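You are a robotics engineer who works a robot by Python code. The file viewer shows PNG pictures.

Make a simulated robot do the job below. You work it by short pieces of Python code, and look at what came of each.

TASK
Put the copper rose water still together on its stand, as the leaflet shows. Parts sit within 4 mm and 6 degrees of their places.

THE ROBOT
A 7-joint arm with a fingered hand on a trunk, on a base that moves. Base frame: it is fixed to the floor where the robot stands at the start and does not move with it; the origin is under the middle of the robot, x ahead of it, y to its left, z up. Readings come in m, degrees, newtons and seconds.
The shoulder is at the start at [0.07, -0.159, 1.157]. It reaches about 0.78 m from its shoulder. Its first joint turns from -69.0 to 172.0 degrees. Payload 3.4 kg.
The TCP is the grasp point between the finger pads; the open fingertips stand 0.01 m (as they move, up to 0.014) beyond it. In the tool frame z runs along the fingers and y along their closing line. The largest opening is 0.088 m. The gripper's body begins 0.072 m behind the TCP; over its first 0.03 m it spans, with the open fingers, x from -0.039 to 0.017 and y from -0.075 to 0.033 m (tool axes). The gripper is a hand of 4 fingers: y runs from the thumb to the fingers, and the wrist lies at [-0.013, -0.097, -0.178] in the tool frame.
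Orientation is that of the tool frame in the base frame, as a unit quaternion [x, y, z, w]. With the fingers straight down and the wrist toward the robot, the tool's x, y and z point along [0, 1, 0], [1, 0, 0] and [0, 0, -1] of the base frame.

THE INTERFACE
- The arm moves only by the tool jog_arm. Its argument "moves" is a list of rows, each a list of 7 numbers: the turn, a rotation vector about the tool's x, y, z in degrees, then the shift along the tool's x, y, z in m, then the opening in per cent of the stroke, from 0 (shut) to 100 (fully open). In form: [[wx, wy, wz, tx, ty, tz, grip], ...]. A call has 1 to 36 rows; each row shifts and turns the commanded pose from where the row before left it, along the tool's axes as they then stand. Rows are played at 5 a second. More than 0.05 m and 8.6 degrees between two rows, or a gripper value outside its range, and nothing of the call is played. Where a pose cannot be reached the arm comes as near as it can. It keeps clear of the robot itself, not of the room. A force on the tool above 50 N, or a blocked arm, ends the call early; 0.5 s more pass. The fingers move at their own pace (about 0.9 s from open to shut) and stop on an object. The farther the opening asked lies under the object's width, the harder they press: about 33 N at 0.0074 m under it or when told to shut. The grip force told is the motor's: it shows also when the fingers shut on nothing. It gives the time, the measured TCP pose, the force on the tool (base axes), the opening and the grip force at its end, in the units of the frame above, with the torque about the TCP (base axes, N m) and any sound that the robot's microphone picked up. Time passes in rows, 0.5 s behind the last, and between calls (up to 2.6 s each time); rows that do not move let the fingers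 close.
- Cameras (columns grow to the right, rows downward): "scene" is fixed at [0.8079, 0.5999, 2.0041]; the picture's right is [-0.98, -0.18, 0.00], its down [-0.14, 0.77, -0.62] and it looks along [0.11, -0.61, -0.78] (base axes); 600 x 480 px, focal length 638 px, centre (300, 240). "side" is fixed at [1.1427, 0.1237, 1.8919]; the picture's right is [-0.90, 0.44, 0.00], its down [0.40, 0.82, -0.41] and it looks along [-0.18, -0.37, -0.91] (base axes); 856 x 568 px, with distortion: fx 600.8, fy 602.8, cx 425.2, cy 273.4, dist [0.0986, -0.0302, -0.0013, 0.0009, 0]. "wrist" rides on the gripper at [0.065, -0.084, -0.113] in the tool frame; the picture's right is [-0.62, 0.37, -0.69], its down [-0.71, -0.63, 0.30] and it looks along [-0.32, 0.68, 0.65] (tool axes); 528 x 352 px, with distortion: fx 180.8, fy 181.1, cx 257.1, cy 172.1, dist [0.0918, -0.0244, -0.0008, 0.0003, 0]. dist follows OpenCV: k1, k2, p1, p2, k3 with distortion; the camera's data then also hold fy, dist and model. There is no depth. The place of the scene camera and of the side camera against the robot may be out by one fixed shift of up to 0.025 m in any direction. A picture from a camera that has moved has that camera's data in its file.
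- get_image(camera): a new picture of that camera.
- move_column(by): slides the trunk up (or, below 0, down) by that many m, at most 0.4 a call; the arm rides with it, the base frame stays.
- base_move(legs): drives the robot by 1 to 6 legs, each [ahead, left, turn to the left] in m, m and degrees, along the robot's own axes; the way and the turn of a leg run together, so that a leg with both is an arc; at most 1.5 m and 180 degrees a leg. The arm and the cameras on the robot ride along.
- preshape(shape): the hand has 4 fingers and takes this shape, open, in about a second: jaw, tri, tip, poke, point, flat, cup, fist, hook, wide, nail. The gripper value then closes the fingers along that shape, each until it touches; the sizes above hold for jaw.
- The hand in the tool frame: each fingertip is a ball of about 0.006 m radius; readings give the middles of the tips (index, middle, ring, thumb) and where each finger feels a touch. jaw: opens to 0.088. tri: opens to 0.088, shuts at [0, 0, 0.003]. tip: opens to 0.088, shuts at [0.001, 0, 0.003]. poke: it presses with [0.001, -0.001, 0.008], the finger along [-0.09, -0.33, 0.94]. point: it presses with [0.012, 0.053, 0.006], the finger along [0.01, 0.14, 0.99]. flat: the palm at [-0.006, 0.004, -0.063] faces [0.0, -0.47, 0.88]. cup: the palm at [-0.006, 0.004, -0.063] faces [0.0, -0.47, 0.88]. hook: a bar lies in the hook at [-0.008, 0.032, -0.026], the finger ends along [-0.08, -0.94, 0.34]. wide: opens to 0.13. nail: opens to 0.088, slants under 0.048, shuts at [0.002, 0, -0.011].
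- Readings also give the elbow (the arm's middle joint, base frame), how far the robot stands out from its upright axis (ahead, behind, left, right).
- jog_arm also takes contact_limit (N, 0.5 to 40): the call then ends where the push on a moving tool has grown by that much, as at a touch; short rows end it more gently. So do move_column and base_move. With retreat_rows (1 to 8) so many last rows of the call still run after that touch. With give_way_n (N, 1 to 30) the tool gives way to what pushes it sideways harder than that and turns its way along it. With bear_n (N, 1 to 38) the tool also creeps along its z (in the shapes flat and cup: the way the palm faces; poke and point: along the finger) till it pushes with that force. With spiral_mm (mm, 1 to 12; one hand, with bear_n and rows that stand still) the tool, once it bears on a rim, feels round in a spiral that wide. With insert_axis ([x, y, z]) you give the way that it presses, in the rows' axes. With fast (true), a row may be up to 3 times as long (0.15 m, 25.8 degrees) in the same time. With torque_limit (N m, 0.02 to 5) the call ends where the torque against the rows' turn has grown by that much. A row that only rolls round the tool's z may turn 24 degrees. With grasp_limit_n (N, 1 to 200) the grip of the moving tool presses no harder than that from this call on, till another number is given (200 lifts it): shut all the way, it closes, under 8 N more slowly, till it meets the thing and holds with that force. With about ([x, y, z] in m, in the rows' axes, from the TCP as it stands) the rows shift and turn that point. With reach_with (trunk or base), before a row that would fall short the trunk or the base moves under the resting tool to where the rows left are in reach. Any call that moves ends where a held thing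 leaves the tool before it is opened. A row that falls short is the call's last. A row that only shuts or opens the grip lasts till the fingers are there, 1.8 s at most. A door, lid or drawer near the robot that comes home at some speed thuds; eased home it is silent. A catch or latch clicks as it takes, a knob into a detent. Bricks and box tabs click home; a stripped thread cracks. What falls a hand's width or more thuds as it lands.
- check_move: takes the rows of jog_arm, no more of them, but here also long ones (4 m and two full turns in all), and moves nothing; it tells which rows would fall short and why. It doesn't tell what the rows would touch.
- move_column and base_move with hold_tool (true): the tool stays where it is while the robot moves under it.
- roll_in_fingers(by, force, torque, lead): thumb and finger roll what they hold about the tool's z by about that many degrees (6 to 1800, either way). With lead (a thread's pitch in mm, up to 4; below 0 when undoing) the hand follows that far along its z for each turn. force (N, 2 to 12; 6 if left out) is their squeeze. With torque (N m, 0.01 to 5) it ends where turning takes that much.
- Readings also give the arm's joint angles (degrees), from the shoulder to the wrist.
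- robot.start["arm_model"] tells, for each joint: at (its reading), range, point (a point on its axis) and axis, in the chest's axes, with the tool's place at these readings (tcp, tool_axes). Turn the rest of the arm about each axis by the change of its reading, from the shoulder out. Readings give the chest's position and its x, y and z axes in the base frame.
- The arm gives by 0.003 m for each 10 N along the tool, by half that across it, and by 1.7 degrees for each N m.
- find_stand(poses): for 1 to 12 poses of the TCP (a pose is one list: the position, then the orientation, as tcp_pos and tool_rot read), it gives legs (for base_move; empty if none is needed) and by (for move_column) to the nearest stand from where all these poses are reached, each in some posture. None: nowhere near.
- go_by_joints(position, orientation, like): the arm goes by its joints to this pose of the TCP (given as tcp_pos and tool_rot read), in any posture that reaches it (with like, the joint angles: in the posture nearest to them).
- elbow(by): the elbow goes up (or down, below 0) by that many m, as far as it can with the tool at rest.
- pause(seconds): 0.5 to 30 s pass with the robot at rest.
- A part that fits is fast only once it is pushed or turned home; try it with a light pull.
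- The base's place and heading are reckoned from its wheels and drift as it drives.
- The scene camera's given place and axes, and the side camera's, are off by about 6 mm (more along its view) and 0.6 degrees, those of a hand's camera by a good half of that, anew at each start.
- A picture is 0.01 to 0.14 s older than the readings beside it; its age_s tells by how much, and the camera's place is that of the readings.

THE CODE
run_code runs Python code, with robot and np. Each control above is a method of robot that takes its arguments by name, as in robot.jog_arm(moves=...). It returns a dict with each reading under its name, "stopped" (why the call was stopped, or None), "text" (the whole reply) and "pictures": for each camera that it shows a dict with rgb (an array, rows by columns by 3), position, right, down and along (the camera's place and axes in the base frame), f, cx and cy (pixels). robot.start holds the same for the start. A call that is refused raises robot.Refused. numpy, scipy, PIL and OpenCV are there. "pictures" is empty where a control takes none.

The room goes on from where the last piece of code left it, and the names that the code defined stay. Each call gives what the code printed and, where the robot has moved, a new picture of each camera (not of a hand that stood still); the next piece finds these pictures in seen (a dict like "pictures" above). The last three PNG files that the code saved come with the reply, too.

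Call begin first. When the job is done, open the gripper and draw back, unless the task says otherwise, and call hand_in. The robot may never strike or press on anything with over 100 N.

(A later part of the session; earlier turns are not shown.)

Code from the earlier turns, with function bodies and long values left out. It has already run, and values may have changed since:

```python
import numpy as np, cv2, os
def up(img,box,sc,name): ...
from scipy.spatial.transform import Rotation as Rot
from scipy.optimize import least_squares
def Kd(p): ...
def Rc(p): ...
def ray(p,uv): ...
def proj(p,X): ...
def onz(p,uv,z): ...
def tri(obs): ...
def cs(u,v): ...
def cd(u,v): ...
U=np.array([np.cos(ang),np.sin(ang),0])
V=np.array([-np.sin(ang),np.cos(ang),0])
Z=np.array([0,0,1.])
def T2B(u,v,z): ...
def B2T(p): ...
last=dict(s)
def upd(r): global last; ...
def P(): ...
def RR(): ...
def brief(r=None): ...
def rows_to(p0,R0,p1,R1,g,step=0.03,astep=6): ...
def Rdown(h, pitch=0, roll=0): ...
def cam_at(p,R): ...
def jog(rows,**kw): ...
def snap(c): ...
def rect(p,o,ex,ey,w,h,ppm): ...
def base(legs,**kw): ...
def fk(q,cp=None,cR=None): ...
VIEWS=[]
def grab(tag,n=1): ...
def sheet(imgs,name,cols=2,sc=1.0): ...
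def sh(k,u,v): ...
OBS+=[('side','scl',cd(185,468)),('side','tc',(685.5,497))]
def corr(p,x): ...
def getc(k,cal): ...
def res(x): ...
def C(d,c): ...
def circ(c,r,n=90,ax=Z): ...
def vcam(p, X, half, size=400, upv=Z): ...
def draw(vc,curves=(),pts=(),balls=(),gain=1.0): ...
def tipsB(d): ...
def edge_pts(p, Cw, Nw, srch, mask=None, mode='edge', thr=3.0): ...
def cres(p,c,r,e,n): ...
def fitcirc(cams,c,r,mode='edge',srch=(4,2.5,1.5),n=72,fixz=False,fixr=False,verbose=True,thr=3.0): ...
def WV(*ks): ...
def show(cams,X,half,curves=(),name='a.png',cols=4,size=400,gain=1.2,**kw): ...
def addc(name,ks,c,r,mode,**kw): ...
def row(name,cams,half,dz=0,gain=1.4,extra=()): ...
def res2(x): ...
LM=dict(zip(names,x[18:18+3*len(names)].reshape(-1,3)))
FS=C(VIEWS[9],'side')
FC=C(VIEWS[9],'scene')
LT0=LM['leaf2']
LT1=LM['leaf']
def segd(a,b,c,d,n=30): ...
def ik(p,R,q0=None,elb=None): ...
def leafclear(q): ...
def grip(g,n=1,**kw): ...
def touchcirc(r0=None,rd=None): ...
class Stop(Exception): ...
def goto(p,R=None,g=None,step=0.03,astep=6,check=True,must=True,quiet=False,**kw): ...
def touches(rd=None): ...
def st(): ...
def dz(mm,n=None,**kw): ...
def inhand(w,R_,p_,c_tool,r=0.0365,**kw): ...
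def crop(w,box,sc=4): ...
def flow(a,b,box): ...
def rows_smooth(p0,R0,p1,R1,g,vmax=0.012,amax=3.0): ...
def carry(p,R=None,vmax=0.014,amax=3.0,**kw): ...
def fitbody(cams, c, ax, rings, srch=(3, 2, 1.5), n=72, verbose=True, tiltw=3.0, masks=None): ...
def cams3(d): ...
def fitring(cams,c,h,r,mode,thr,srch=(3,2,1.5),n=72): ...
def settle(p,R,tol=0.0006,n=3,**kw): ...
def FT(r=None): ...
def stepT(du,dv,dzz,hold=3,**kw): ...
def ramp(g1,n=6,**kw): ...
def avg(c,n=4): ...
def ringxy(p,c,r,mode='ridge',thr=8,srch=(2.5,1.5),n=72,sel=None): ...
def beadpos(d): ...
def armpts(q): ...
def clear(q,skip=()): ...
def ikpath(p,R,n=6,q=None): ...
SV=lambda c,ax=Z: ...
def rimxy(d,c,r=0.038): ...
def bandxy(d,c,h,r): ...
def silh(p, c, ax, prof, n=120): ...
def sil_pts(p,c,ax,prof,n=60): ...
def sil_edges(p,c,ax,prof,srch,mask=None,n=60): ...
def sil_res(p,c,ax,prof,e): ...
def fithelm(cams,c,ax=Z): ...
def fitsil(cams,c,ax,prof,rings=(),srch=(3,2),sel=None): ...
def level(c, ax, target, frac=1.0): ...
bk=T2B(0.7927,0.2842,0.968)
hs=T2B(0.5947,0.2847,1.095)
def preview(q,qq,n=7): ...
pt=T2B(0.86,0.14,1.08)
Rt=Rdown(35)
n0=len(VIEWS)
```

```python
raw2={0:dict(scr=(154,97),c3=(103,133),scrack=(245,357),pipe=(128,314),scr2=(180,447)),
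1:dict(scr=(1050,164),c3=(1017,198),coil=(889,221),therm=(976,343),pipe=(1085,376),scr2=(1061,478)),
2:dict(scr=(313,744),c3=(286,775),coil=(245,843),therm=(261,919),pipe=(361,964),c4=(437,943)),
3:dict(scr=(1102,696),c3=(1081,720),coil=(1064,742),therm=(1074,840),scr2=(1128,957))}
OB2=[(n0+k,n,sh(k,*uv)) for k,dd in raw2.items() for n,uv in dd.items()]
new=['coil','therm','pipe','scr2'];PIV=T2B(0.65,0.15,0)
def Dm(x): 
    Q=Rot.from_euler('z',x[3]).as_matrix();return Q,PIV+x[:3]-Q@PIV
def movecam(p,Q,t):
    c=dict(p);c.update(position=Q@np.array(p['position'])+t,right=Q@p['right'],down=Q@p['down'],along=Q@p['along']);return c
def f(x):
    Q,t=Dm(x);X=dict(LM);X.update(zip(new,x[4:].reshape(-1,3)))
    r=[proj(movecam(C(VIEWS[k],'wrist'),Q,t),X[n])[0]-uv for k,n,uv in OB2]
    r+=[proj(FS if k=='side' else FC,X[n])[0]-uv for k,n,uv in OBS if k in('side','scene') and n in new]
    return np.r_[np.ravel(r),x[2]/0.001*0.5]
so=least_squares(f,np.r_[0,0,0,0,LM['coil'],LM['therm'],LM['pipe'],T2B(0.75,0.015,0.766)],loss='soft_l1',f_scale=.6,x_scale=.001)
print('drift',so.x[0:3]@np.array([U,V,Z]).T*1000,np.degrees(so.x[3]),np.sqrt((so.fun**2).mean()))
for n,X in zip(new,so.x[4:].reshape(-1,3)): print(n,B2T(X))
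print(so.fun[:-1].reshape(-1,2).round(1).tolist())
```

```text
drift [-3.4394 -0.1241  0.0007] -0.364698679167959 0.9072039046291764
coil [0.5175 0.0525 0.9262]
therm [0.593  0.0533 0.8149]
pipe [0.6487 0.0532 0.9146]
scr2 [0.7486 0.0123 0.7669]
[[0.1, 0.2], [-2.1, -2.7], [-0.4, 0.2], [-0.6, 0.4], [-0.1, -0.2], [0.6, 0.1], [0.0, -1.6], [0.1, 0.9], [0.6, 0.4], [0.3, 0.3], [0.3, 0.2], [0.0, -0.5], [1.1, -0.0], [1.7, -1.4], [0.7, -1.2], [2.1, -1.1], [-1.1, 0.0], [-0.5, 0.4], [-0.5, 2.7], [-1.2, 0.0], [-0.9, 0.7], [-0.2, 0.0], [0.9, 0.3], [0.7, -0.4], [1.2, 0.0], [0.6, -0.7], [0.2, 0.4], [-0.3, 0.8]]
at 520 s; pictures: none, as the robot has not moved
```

```python
DQ,Dt=Dm(so.x);DX=so.x[:4].copy();NB=n0
rawlast=dict(last)
def conv(r):
    o=dict(r)
    o['tcp_pos']=(DQ@np.array(r['tcp_pos'])+Dt).round(5).tolist()
    o['tool_rot']=(Rot.from_matrix(DQ)*Rot.from_quat(r['tool_rot'])).as_quat().round(5).tolist()
    for k in('elbow','chest position'):
        if k in r: o[k]=(DQ@np.array(r[k])+Dt).round(4).tolist()
    if 'chest axes' in r: o['chest axes']=(np.array(r['chest axes'])@DQ.T).tolist()
    return o
def upd(r):
    global last,rawlast
    if 'tcp_pos' in r: rawlast=r;last=conv(r)
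    return r
def snap(c):
    p=robot.get_image(camera=c)['pictures'][c]
    return movecam(p,DQ,Dt) if c=='wrist' else p
def applyD(Q,t,first):
    # further correction: all views from index first on, and the live readings
    global DQ,Dt,last
    for v in VIEWS[first:]:
        v['wrist']=movecam(v['wrist'],Q,t);v['p']=Q@v['p']+t;v['R']=Q@v['R']
    DQ,Dt=Q@DQ,Q@Dt+t;last=conv(rawlast)
Q,t=DQ.copy(),Dt.copy();DQ=np.eye(3);Dt=np.zeros(3);applyD(Q,t,NB)
oldb=[v for v in VIEWS if v['tag']=='buck on'][0];oldh=[v for v in VIEWS if v['tag']=='helm on'][0]
goto(T2B(0.72,0.12,1.06),Rdown(55))
goto(T2B(0.83,0.31,1.07),Rdown(50));dB=grab('reg',3);print(last['joint angles'],clear(last['joint angles']))
for v in(oldb,dB):
    fitcirc([C(v,'wrist')],bk,0.045,'up',srch=(3,2,1.5),fixz=True);fitcirc([C(v,'wrist')],np.r_[bk[:2],0.887],0.007,'up',srch=(3,2,1.5),fixz=True)
```

```text
at [0.7208 0.1183 1.0609] err mm [ 0.3  1.9 -0.9] deg 0.4 stop None F [0.6, -0.8, -0.7] 
at [0.8274 0.3112 1.0687] err mm [ 1.4 -2.5  1.3] deg 0.5 stop None F [0.6, 0.1, 0.1] 
[93.8, 43.6, 94.4, 47.2, 81.2, 60.4, -170.1] {'upper': (347, 'bucket'), 'fore': (233, 'stack'), 'hand': (127, 'bucket'), 'cam': (147, 'stack')}
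T [0.7927 0.2845 0.968 ] r 0.0450 med|res| 0.10 [69]
T [0.7925 0.2844 0.887 ] r 0.0072 med|res| 0.09 [72]
T [0.7907 0.2841 0.968 ] r 0.0450 med|res| 0.09 [69]
T [0.7905 0.2839 0.887 ] r 0.0072 med|res| 0.08 [72]
at 526 s; pictures: scene, wrist, side
```

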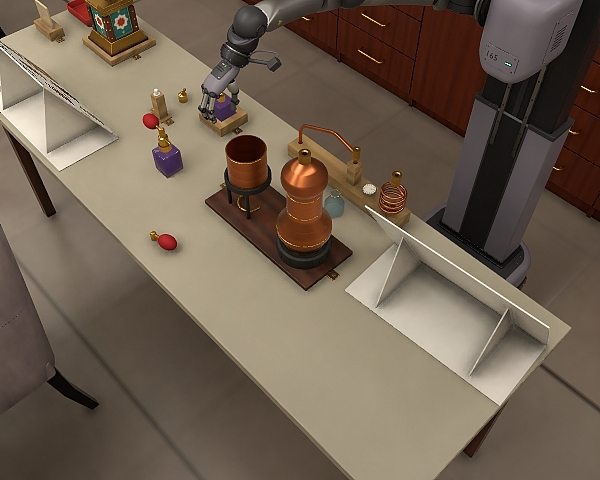

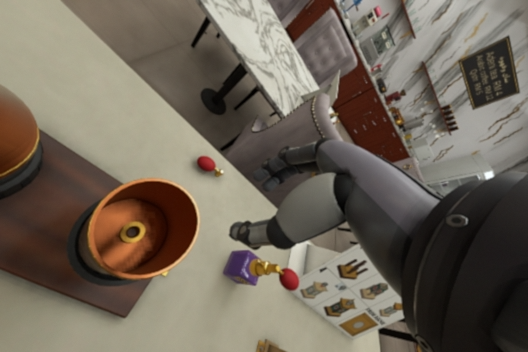

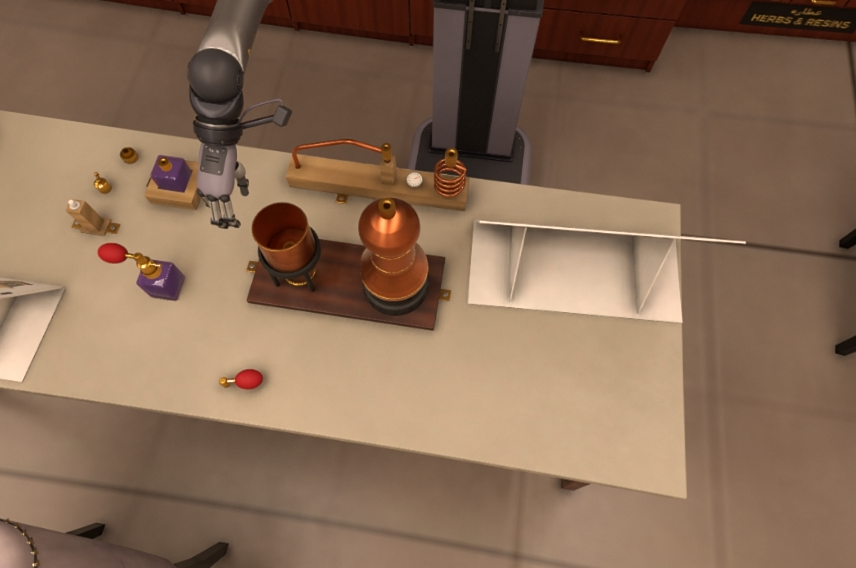

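```python
def yawres(a,b):
    A=cv2.cvtColor(a['rgb'],cv2.COLOR_RGB2GRAY);B=cv2.cvtColor(b['rgb'],cv2.COLOR_RGB2GRAY)
    m=np.zeros_like(A);m[5:130,290:520]=255
    p0=cv2.goodFeaturesToTrack(A,120,0.02,5,mask=m);p1,s_,_=cv2.calcOpticalFlowPyrLK(A,B,p0,None,winSize=(15,15))
    ra=np.array([ray(a,x[0])[1] for x in p0[s_[:,0]==1]]);rb=np.array([ray(b,x[0])[1] for x in p1[s_[:,0]==1]])
    so=least_squares(lambda w:(Rot.from_rotvec(w).apply(rb)-ra).ravel()*180,np.zeros(3),loss='cauchy',f_scale=.2);return so.x
w=yawres(C(oldb,'wrist'),C(dB,'wrist'));print(np.degrees(w))
Q=Rot.from_euler('z',w[2]).as_matrix();applyD(Q,T2B(0.7927,0.2845,0)-Q@T2B(0.7907,0.2841,0),NB)
r=upd(robot.elbow(by=0.2));brief();print(B2T(last['elbow']))
```

```text
[-0.0487 -0.0175  0.2787]
stop: None | pos [1.19916, -0.46275, 1.0688] T [0.828  0.3109 1.0688] q [0.33578, 0.94194, 0.001, 0.0] F [0.2, 0.6, -0.9] M [0.01, -0.03, 0.0] open 0.0439 gf 0.0 
   J [110.5, 40.1, 53.9, 47.5, 111.6, 47.8, -171.6] elb [0.967, -0.7788, 1.2613] {'trunk travel left (down, up)': [-0.819, 0.021]}
[ 0.8198 -0.0812  1.2613]
at 527 s; pictures: scene, wrist, side
```

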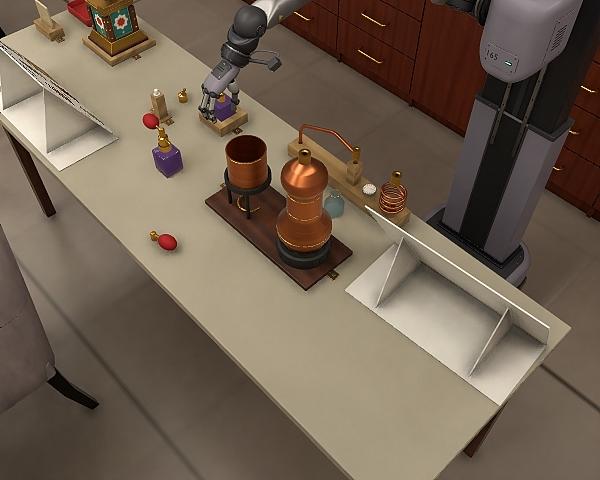

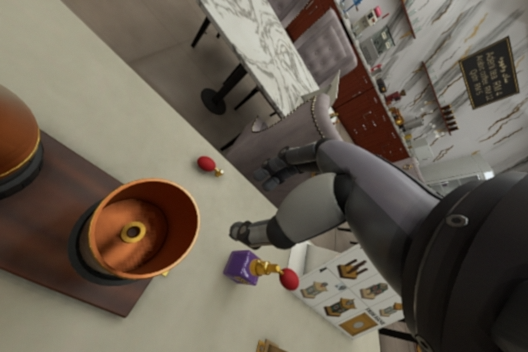

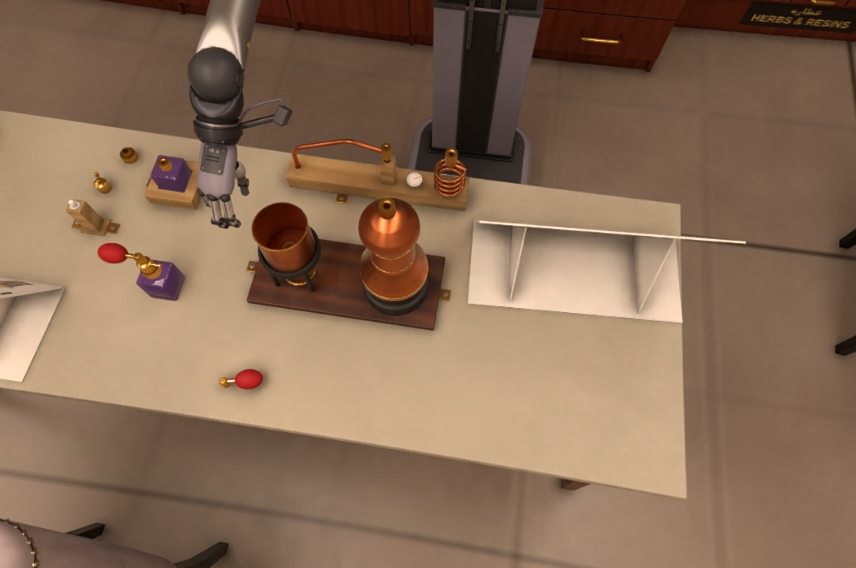

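```python
goto(T2B(0.86,0.26,1.10),Rdown(30,22));q=np.array(last['joint angles']);print(q)
like=q.copy();like[4]-=180;like[5]*=-1;like[6]+=180
preview(q,like)
```

```text
at [0.8616 0.2597 1.101 ] err mm [-1.2  1.2 -1. ] deg 0.3 stop None F [0.2, 0.3, 0.7] 
[135.7  54.6  30.5  91.2  51.4  42.7 -96.1]
[([0.86, 0.26, 1.1], (152, 'stack')), ([0.82, 0.3, 1.16], (162, 'socket')), ([0.76, 0.3, 1.17], (164, 'stack')), ([0.72, 0.28, 1.14], (135, 'stack')), ([0.73, 0.25, 1.1], (123, 'stack')), ([0.79, 0.25, 1.08], (132, 'bucket')), ([0.86, 0.26, 1.1], (152, 'stack'))]
at 529 s; pictures: scene, wrist, side
```

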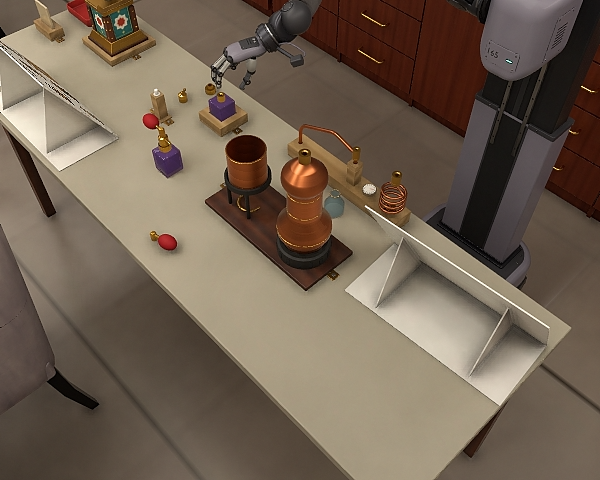

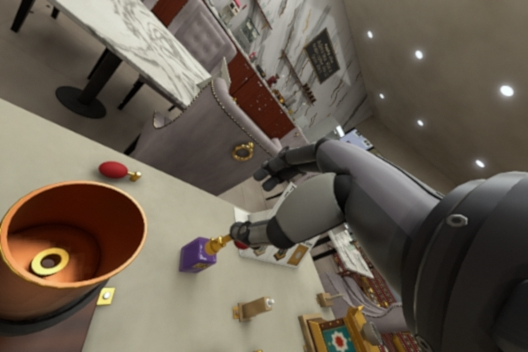

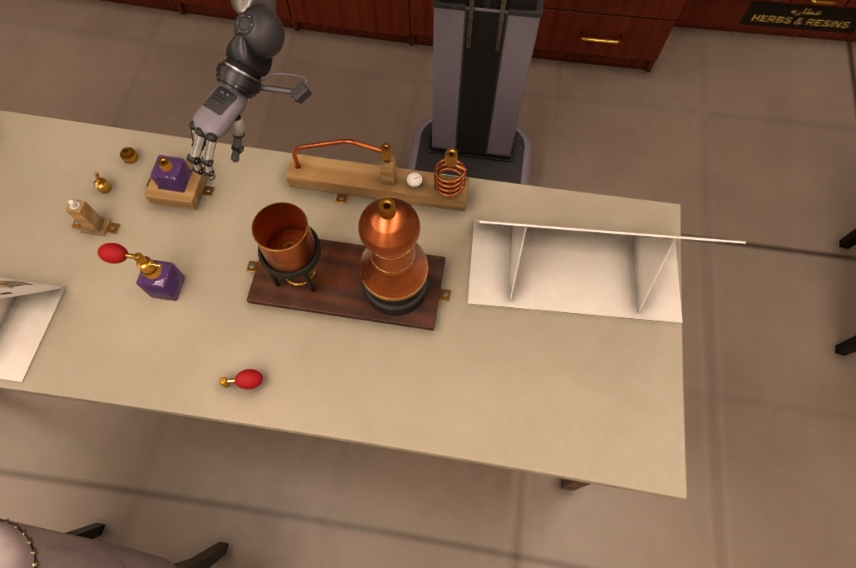

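```python
goto(T2B(0.93,0.23,1.13),Rdown(20,28));q=np.array(last['joint angles']);print(q)
like=q.copy();like[4]-=180;like[5]*=-1;like[6]+=180
preview(q,like)
r=upd(robot.go_by_joints(position=rawlast['tcp_pos'],orientation=rawlast['tool_rot'],like=like.tolist()));brief()
```

```text
at [0.9308 0.2289 1.1291] err mm [-0.   1.3  0.9] deg 0.1 stop None F [0.0, 0.9, 0.6] 
[142.3  64.4  28.7  94.7  41.3  50.9 -93.6]
[([0.93, 0.23, 1.13], (199, 'bucket')), ([0.88, 0.28, 1.2], (211, 'stack')), ([0.81, 0.28, 1.21], (219, 'stack')), ([0.77, 0.26, 1.17], (186, 'stack')), ([0.78, 0.24, 1.12], (169, 'bucket')), ([0.85, 0.23, 1.1], (159, 'bucket')), ([0.93, 0.23, 1.13], (199, 'bucket'))]
stop: None | pos [1.23537, -0.58961, 1.1291] T [0.9305 0.2279 1.1291] q [0.55789, 0.79401, 0.198, 0.13822] F [-1.1, -0.6, 0.3] M [-0.02, 0.01, -0.02] open 0.0442 gf 0.0 
   J [143.8, 63.8, 26.6, 95.0, -138.4, -50.4, 87.2] elb [0.9682, -0.9234, 1.3009] {'trunk travel left (down, up)': [-0.829, 0.011]}
at 534 s; pictures: scene, wrist, side
```

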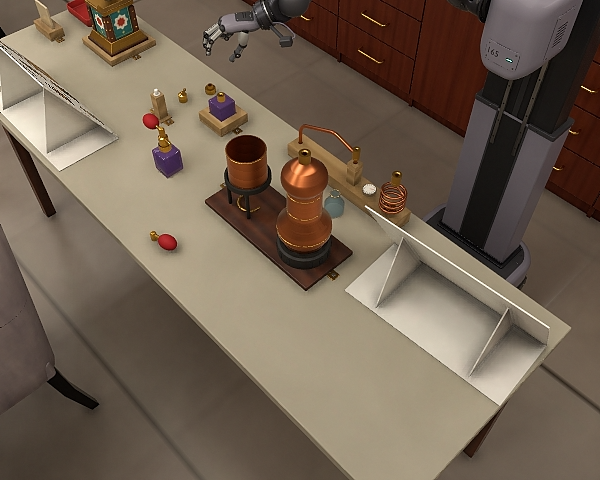

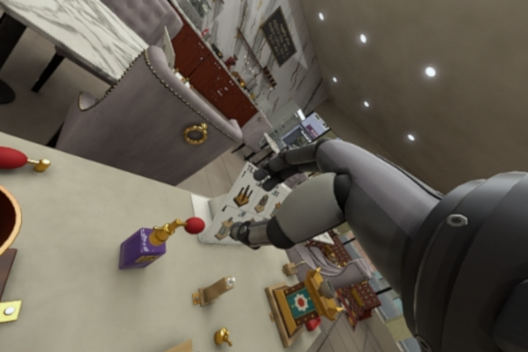

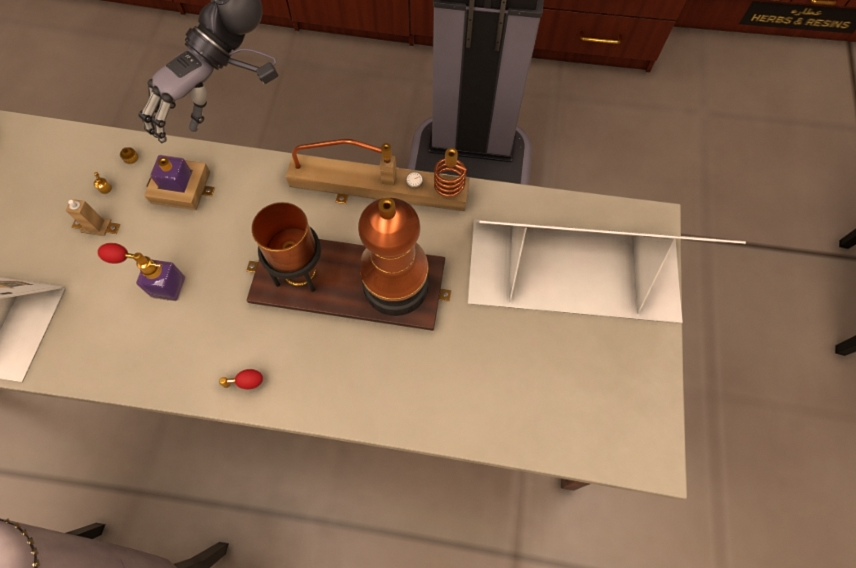

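```python
goto(T2B(0.80,0.26,1.17),Rdown(50))
goto(T2B(0.65,0.30,1.17),Rdown(55));dH=grab('reg',3);print(last['joint angles'],clear(last['joint angles']))
for v in(oldh,dH): fitcirc([C(v,'wrist')],hs,0.007,'up',srch=(3,2,1.5),fixz=True)
goto(T2B(0.66,0.12,1.16),Rdown(55))
goto(T2B(0.58,0.10,1.03),Rdown(60));print(last['joint angles'],B2T(last['elbow']))
rk=[v for v in VIEWS[NB:] if v['tag']=='rack']
coil,r_,_=fitcirc([C(v,'wrist') for v in rk[1:4]]+[FS,FC],T2B(0.518,0.054,0.926),0.0065,'up',srch=(3,2,1.5))
show([C(v,'wrist') for v in rk[1:4]]+[FS,FC,C(oldb,'scene')],coil-0.06*Z,0.075,[circ(coil,r_,24),circ(coil,0.011,24),circ(coil-0.03*Z,0.011,24),circ(np.r_[coil[:2],0.804],0.012,24)],cols=3,size=480,gain=1.3)
```

```text
at [0.8002 0.2605 1.1679] err mm [-0.5 -0.3  2.1] deg 0.4 stop None F [0.5, 0.6, -0.1] 
at [0.6497 0.3005 1.1709] err mm [-0.  -0.6 -0.9] deg 0.5 stop None F [-0.1, -0.4, 0.0] 
[125.5, 25.1, 48.7, 60.2, -68.4, -53.9, 29.2] {'upper': (395, 'stack'), 'fore': (228, 'socket'), 'hand': (109, 'socket'), 'cam': (176, 'socket')}
T [0.595  0.2849 1.095 ] r 0.0072 med|res| 0.09 [67]
T [0.5954 0.2843 1.095 ] r 0.0072 med|res| 0.13 [60]
at [0.6617 0.1174 1.1604] err mm [ 0.1  3.1 -0.4] deg 0.5 stop None F [0.7, 0.0, -0.9] 
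at [0.5783 0.1025 1.0316] err mm [ 0.  -3.  -1.6] deg 0.3 stop None F [-0.5, 0.0, 0.4] 
[138.7, 35.9, 36.1, 124.7, -112.0, -44.3, 89.6] [ 0.8066 -0.1271  1.3688]
T [0.5193 0.055  0.9223] r 0.0054 med|res| 0.24 [38, 33, 42, 72, 72]
at 542 s; pictures: scene, wrist, side, a.png
```

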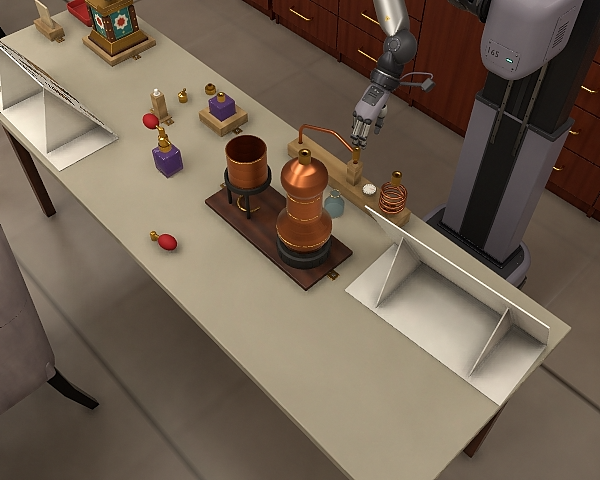

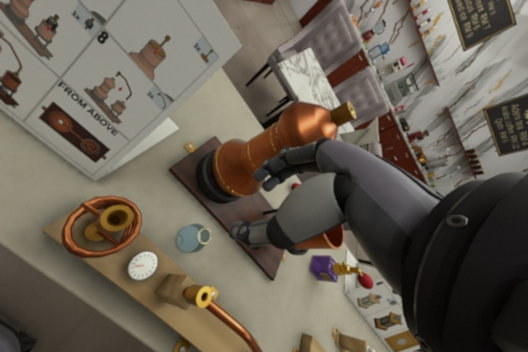

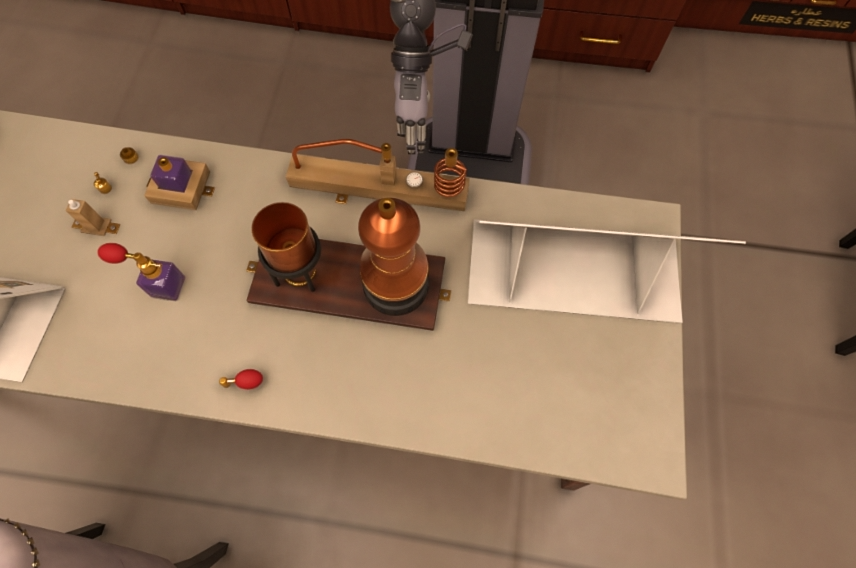

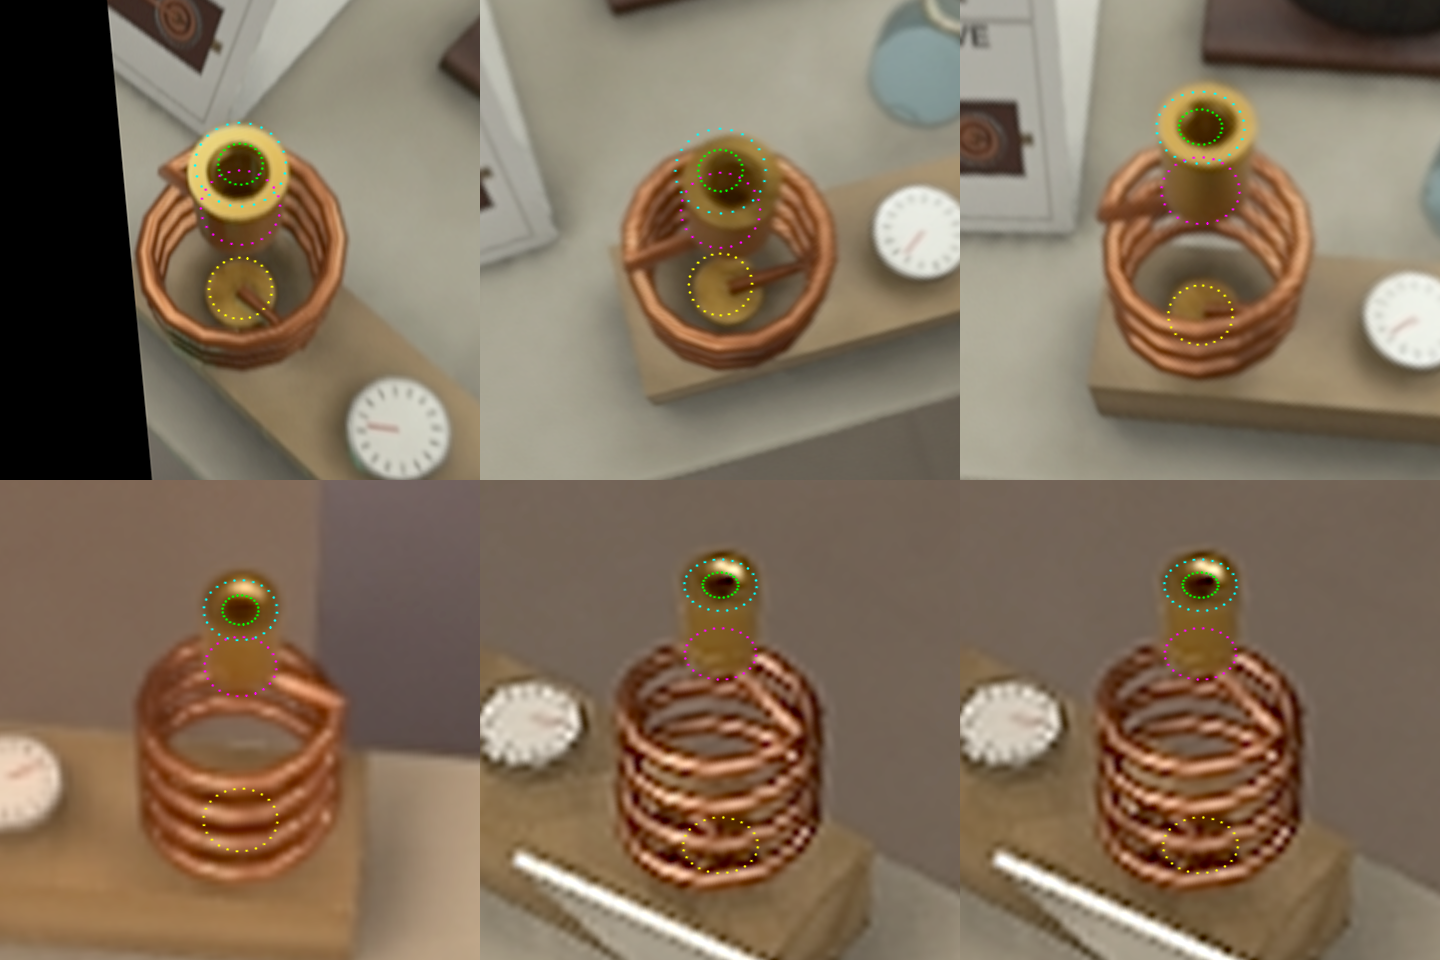

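```python
dL=grab('leaf',6)
LB0=T2B(0.035,0.066,0.766);LB1=T2B(0.45,0.088,0.766)
ex=LT1-LT0;ex/=np.linalg.norm(ex);ey2=(LB1-LT1);ey2-=ex*(ey2@ex);Ll=np.linalg.norm(ey2);ey2/=Ll
ims=[]
for v in(dL,rk[1],rk[2],rk[3]):
    im=rect(C(v,'wrist'),LT1-0.115*ex+0.205*ey2,ex,ey2,0.12,0.085,6500);ims.append(np.clip(255*(im/255.)**0.6,0,255).astype(np.uint8))
sheet(ims,'a.png',2)
```

```text
at 543 s; pictures: scene, wrist, side, a.png
```

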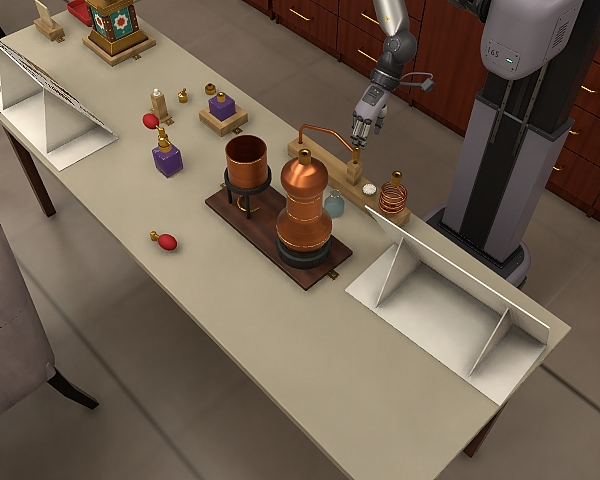

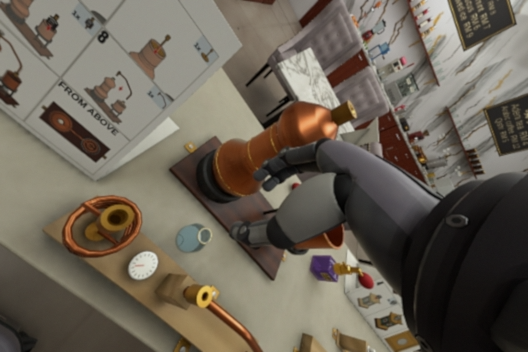

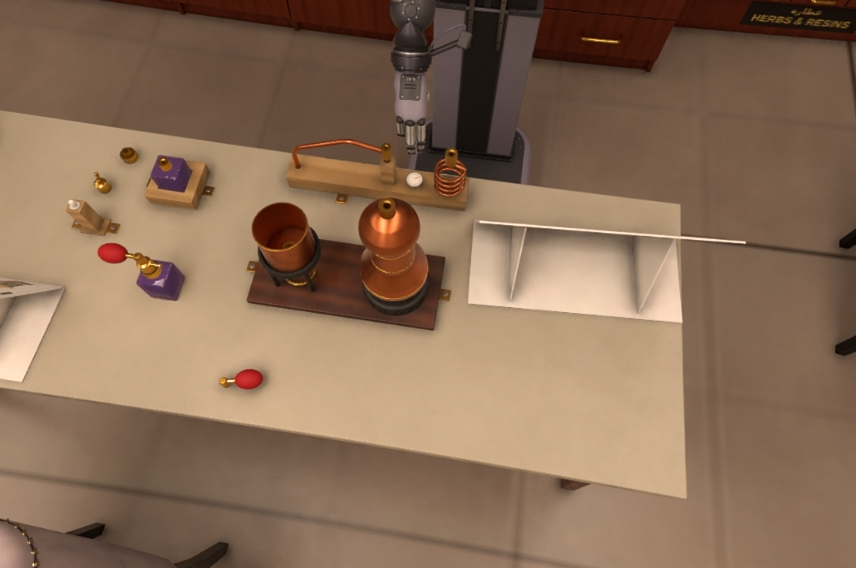

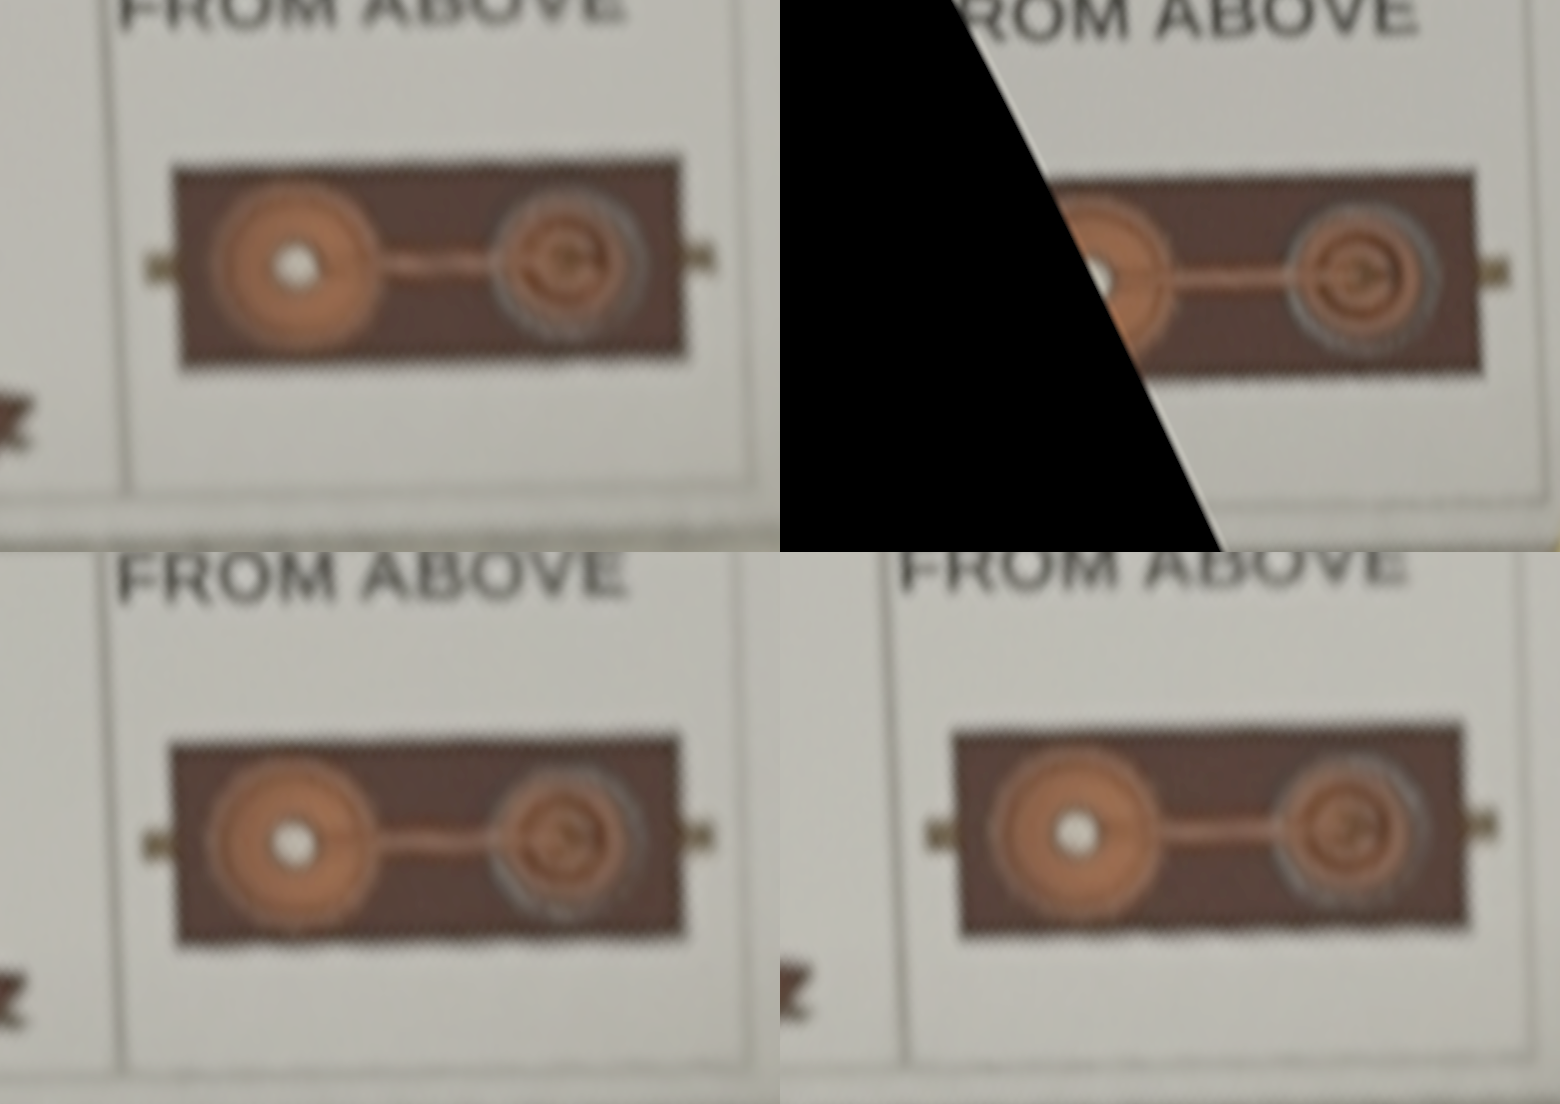

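```python
R=Rdown(55);grip(50,2)
goto(T2B(0.519,0.054,0.99),R);d1=grab('coil',3)
goto(T2B(0.519,0.054,0.95),R,contact_limit=4);d2=grab('coil',3);print(last['joint angles'],clear(last['joint angles']))
coil=T2B(0.519,0.054,0.926)
cams=[C(d1,'wrist'),C(d2,'wrist'),C(dL,'wrist'),C(rk[1],'wrist'),C(rk[3],'wrist')]
c,r_,_=fitcirc(cams,coil,0.0115,'down',srch=(3,2,1.5))
c2,r2_,_=fitcirc(cams,coil,0.007,'up',srch=(3,2,1.5))
for p in cams: fitcirc([p],c2,r2_,'up',srch=(2,1.5),fixz=True)
show(cams+[FS],c2-0.015*Z,0.035,[circ(c,r_,24),circ(c2,r2_,24)],cols=3,size=400,gain=1.2)
```

```text
grip 50 open 0.0442 gf 0.0 tips [[0.0067, 0.0283, 0.0034], [-0.0076, 0.0281, 0.0034], [-0.0213, -0.006, -0.0476], [-0.0003, -0.0293, 0.0032]] F [0.2, -0.2, -0.4] None {}
at [0.5191 0.0555 0.9893] err mm [-0.9 -1.2  0.7] deg 0.5 stop None F [-0.3, 0.8, 0.1] 
at [0.5193 0.0535 0.95  ] err mm [0.1 0.6 0. ] deg 0.3 stop None F [-0.1, -0.2, -0.4] 
[122.2, 22.1, 41.8, 128.6, -129.4, -57.4, 121.1] {'upper': (374, 'stack'), 'fore': (252, 'stack'), 'hand': (157, 'leaflet'), 'cam': (236, 'stack')}
T [0.5211 0.0522 0.9254] r 0.0121 med|res| 0.46 [72, 61, 47, 71, 65]
T [0.521  0.0524 0.9257] r 0.0073 med|res| 0.47 [72, 41, 65, 72, 60]
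T [0.5211 0.0519 0.9257] r 0.0068 med|res| 0.09 [72]
T [0.5212 0.0505 0.9257] r 0.0069 med|res| 0.07 [72]
T [0.5204 0.0533 0.9257] r 0.0073 med|res| 0.07 [72]
T [0.5211 0.0522 0.9257] r 0.0073 med|res| 0.10 [72]
T [0.5209 0.0539 0.9257] r 0.0072 med|res| 0.07 [66]
at 548 s; pictures: scene, wrist, side, a.png
```

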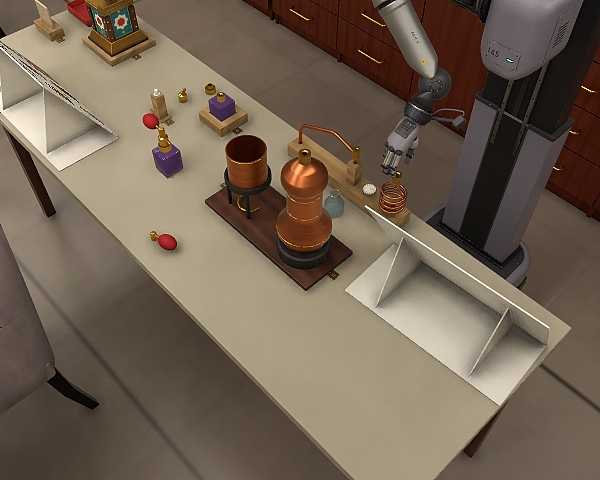

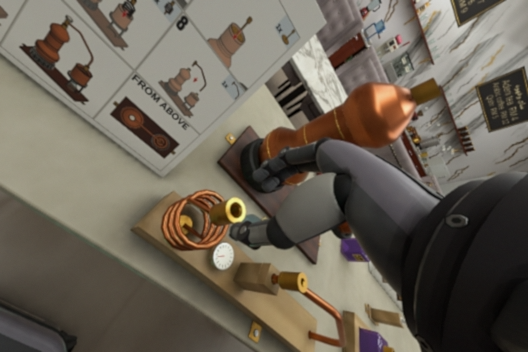

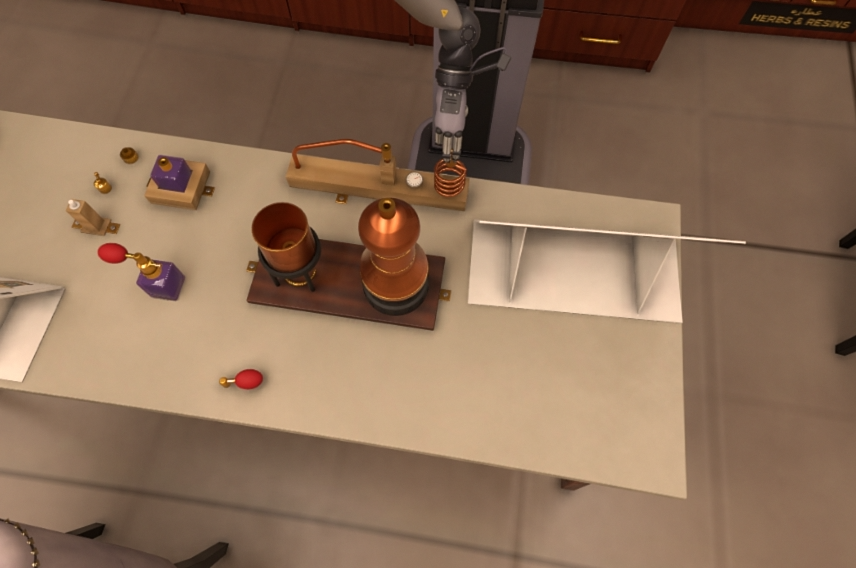

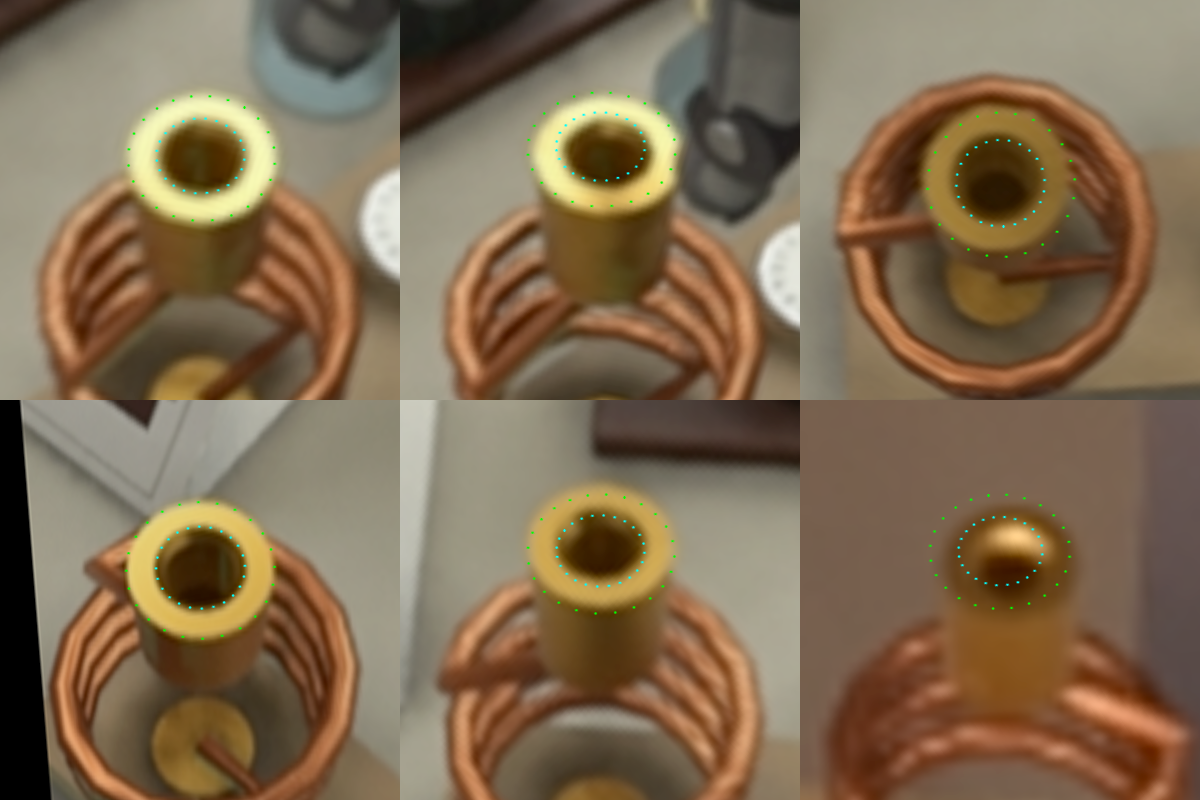

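```python
coil=T2B(0.5211,0.0513,0.9257)
tp=coil-0.0125*Z-R@np.array([0,0.0008,0])
goto(tp,R,step=0.005,contact_limit=3);settle(tp,R)
dk0=grab('k0',2)
grip(33,2,grasp_limit_n=14);grip(8,3);upd(robot.pause(seconds=1));st()
dk1=grab('k1',2)
for i in range(3): stepT(0,0,3,2)
r=goto(np.r_[P()[:2],0.965],R,step=0.003,contact_limit=4);st()
d=grab('kup',3)
show(cams3(d),coil-0.03*Z,0.1,[],cols=3,size=520,gain=1.3)
```

```text
at [0.5205 0.0505 0.9138] err mm [ 0.5 -0.4 -0.6] deg 0.3 stop None F [-0.5, 0.3, 0.3] 
settled [0.5203 0.0515 0.9134] err [ 0.1 -1.3 -0.2] deg 0.4
grip 33 open 0.0283 gf 0.1 tips [[0.0066, 0.02, 0.0031], [-0.0074, 0.0201, 0.0032], [-0.0213, -0.006, -0.0476], [-0.0001, -0.0209, 0.0033]] F [0.2, 0.1, 0.2] None {}
grip 8 open 0.0184 gf 11.8 tips [[0.0077, 0.0158, 0.0038], [-0.0071, 0.0153, 0.0032], [-0.02, -0.0052, -0.0538], [-0.0001, -0.0147, 0.0013]] F [-0.4, -0.4, 0.9] None {'touch': [[0.0055, 0.0122, 0.0027], [-0.0045, 0.0112, 0.0026], None, [-0.0004, -0.0098, 0.0018]]}
t 556.2 [0.5204 0.0513 0.9131] F [0.05, 0.07, 0.0] M [0.02, 0.0, 0.01] open 0.018 gf 13.9 
  tips [[0.0076, 0.0137, 0.0033], [-0.0083, 0.0151, 0.0033], [-0.0209, -0.0029, -0.055], [-0.0001, -0.0147, 0.0013]] 
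  touch [[0.0062, 0.0107, 0.0034], [-0.0058, 0.0123, 0.0039], None, [-0.0007, -0.0099, 0.0015]] 
[0.5208 0.0513 0.9148] [-0.3 -0.1 -1.3] [-0.01 -0.03 -0.03] 
[0.5204 0.0498 0.9192] [-0.2 -0.1 -1.7] [-0.    0.02  0.  ] 
[0.5191 0.0506 0.9212] [ 0.  -0.2 -1.6] [ 0.01 -0.03  0.  ] 
at [0.5214 0.0518 0.9643] err mm [-2.6  0.3  0.7] deg 0.4 stop None F [0.6, -0.2, -0.7] 
t 562.5 [0.5214 0.0518 0.9643] F [0.6, -0.2, -0.7] M [-0.01, -0.02, 0.0] open 0.0179 gf 14.0 
  tips [[0.0074, 0.0143, 0.0031], [-0.0083, 0.0151, 0.0033], [-0.0209, -0.0029, -0.055], [-0.0001, -0.0147, 0.0013]] 
  touch [[0.0041, 0.0107, 0.0036], [-0.0064, 0.0118, 0.0028], None, [-0.0005, -0.01, 0.0014]]
at 563 s; pictures: scene, wrist, side, a.png
```

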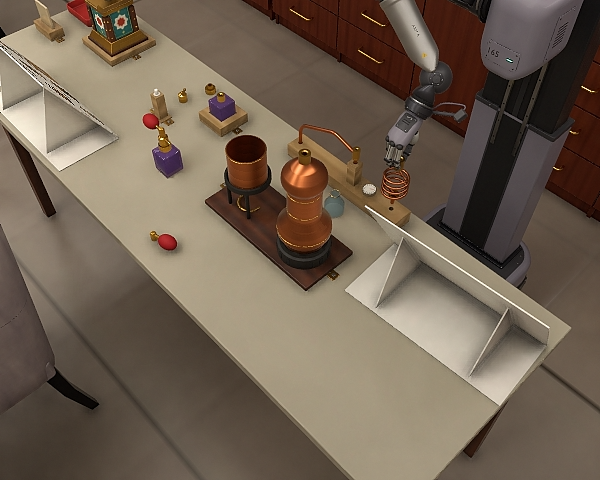

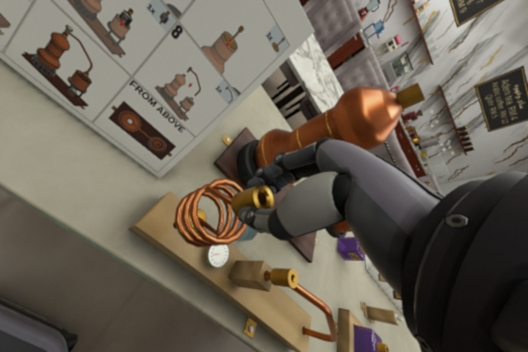

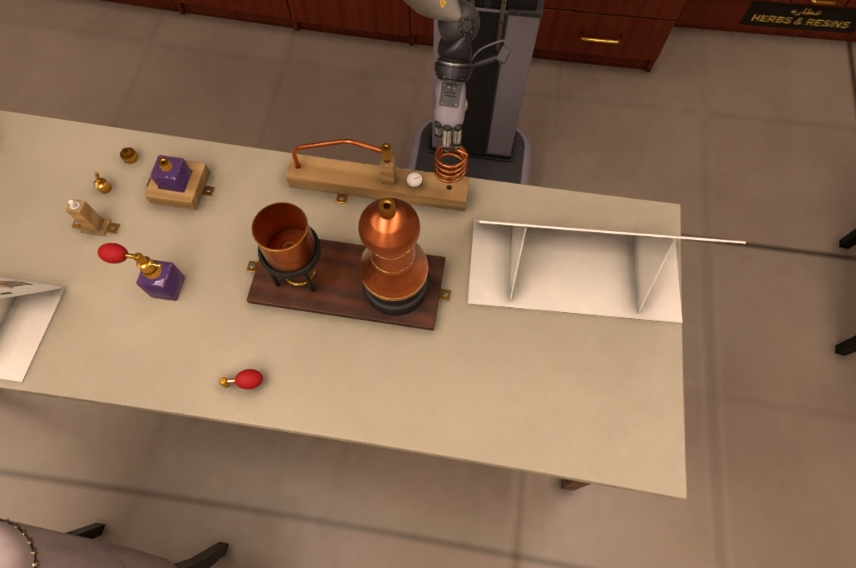

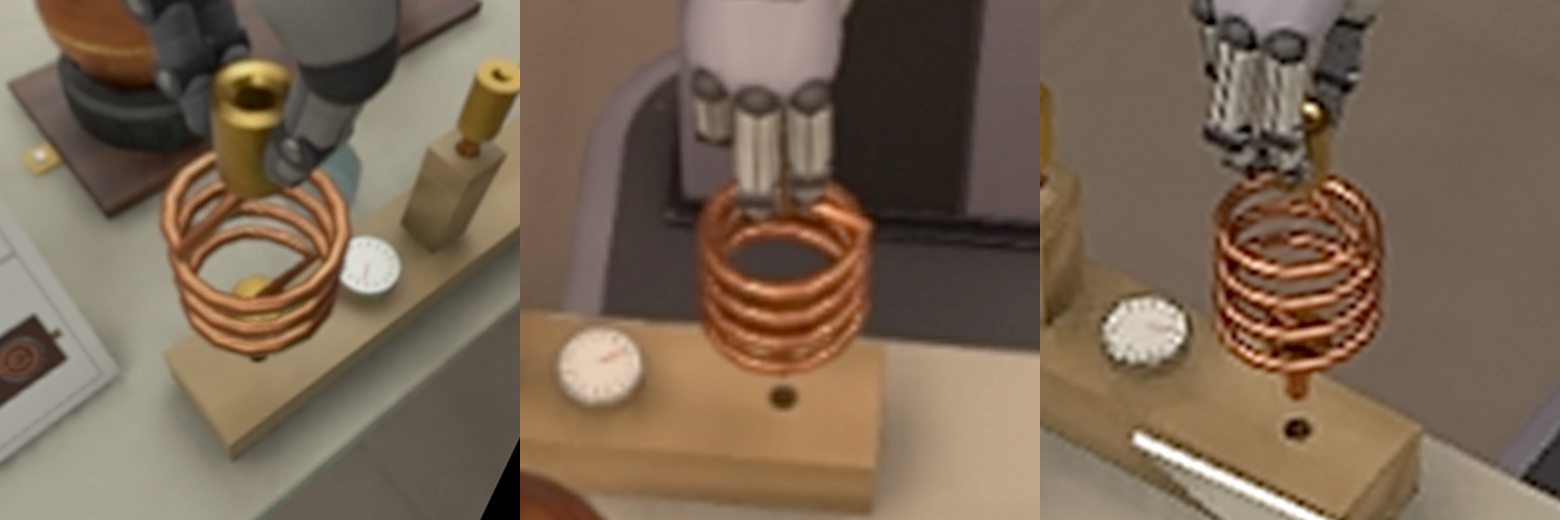

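```python
carry(T2B(0.55,0.08,1.07),R,vmax=0.02)
carry(T2B(0.78,0.16,1.125),R,vmax=0.02)
carry(T2B(0.7927,0.2837,1.125),R,vmax=0.015);print(clear(last['joint angles']));st()
d=grab('kover',4)
def tcam(v): return movecam(C(v,'wrist'),v['R'].T,-v['R'].T@v['p'])
kt=dk0['R'].T@(coil-dk0['p']);print(kt)
ims=[]
for v in(dk0,d):
    ims.append(draw(vcam(tcam(v),kt+np.array([0,0,0.06]),0.07,520,upv=-Z),[circ(kt,0.012,24),circ(kt+[0,0,0.119],0.0125,24)],gain=1.2))
c0=d['p']+d['R']@kt
ims.append(draw(vcam(C(d,'scene'),c0-0.1*Z,0.1,520),[circ(c0,0.012,24),circ(c0-0.119*Z,0.0125,24),circ(c0-0.155*Z,0.004,10)],gain=1.5))
sheet(ims,'a.png',3)
```

```text
at [0.5486 0.0787 1.0701] err mm [ 1.9  0.3 -0.1] deg 0.2 F [0.5, 0.4, -2.0] open 0.0185 gf 14.2 J [143.0, 32.3, 43.0, 127.4, -103.2, -52.2, 94.6] 
at [0.7804 0.162  1.1263] err mm [-1.5 -1.4 -1.3] deg 0.5 F [0.6, -0.6, -1.5] open 0.018 gf 13.8 J [151.7, 61.8, 30.9, 102.5, -85.7, -51.8, 33.4] 
at [0.7928 0.2832 1.1255] err mm [ 0.2  0.5 -0.5] deg 0.2 F [0.4, -0.2, -1.8] open 0.0179 gf 14.1 J [125.4, 41.3, 42.6, 62.3, -64.3, -48.0, 12.2] 
{'upper': (427, 'stack'), 'fore': (257, 'socket'), 'hand': (166, 'stack'), 'cam': (176, 'socket')}
t 573.1 [0.7928 0.2832 1.1255] F [0.4, -0.2, -1.8] M [0.0, 0.01, 0.0] open 0.0179 gf 14.1 
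  tips [[0.0066, 0.014, 0.0035], [-0.0072, 0.0161, 0.0023], [-0.0209, -0.0029, -0.055], [-0.0001, -0.0147, 0.0013]] 
  touch [[0.0054, 0.0119, 0.0029], [-0.0049, 0.012, 0.0032], None, [0.0005, -0.0103, 0.0019]] 
[-0.0007  0.0001 -0.0125]
at 574 s; pictures: scene, wrist, side, a.png
```

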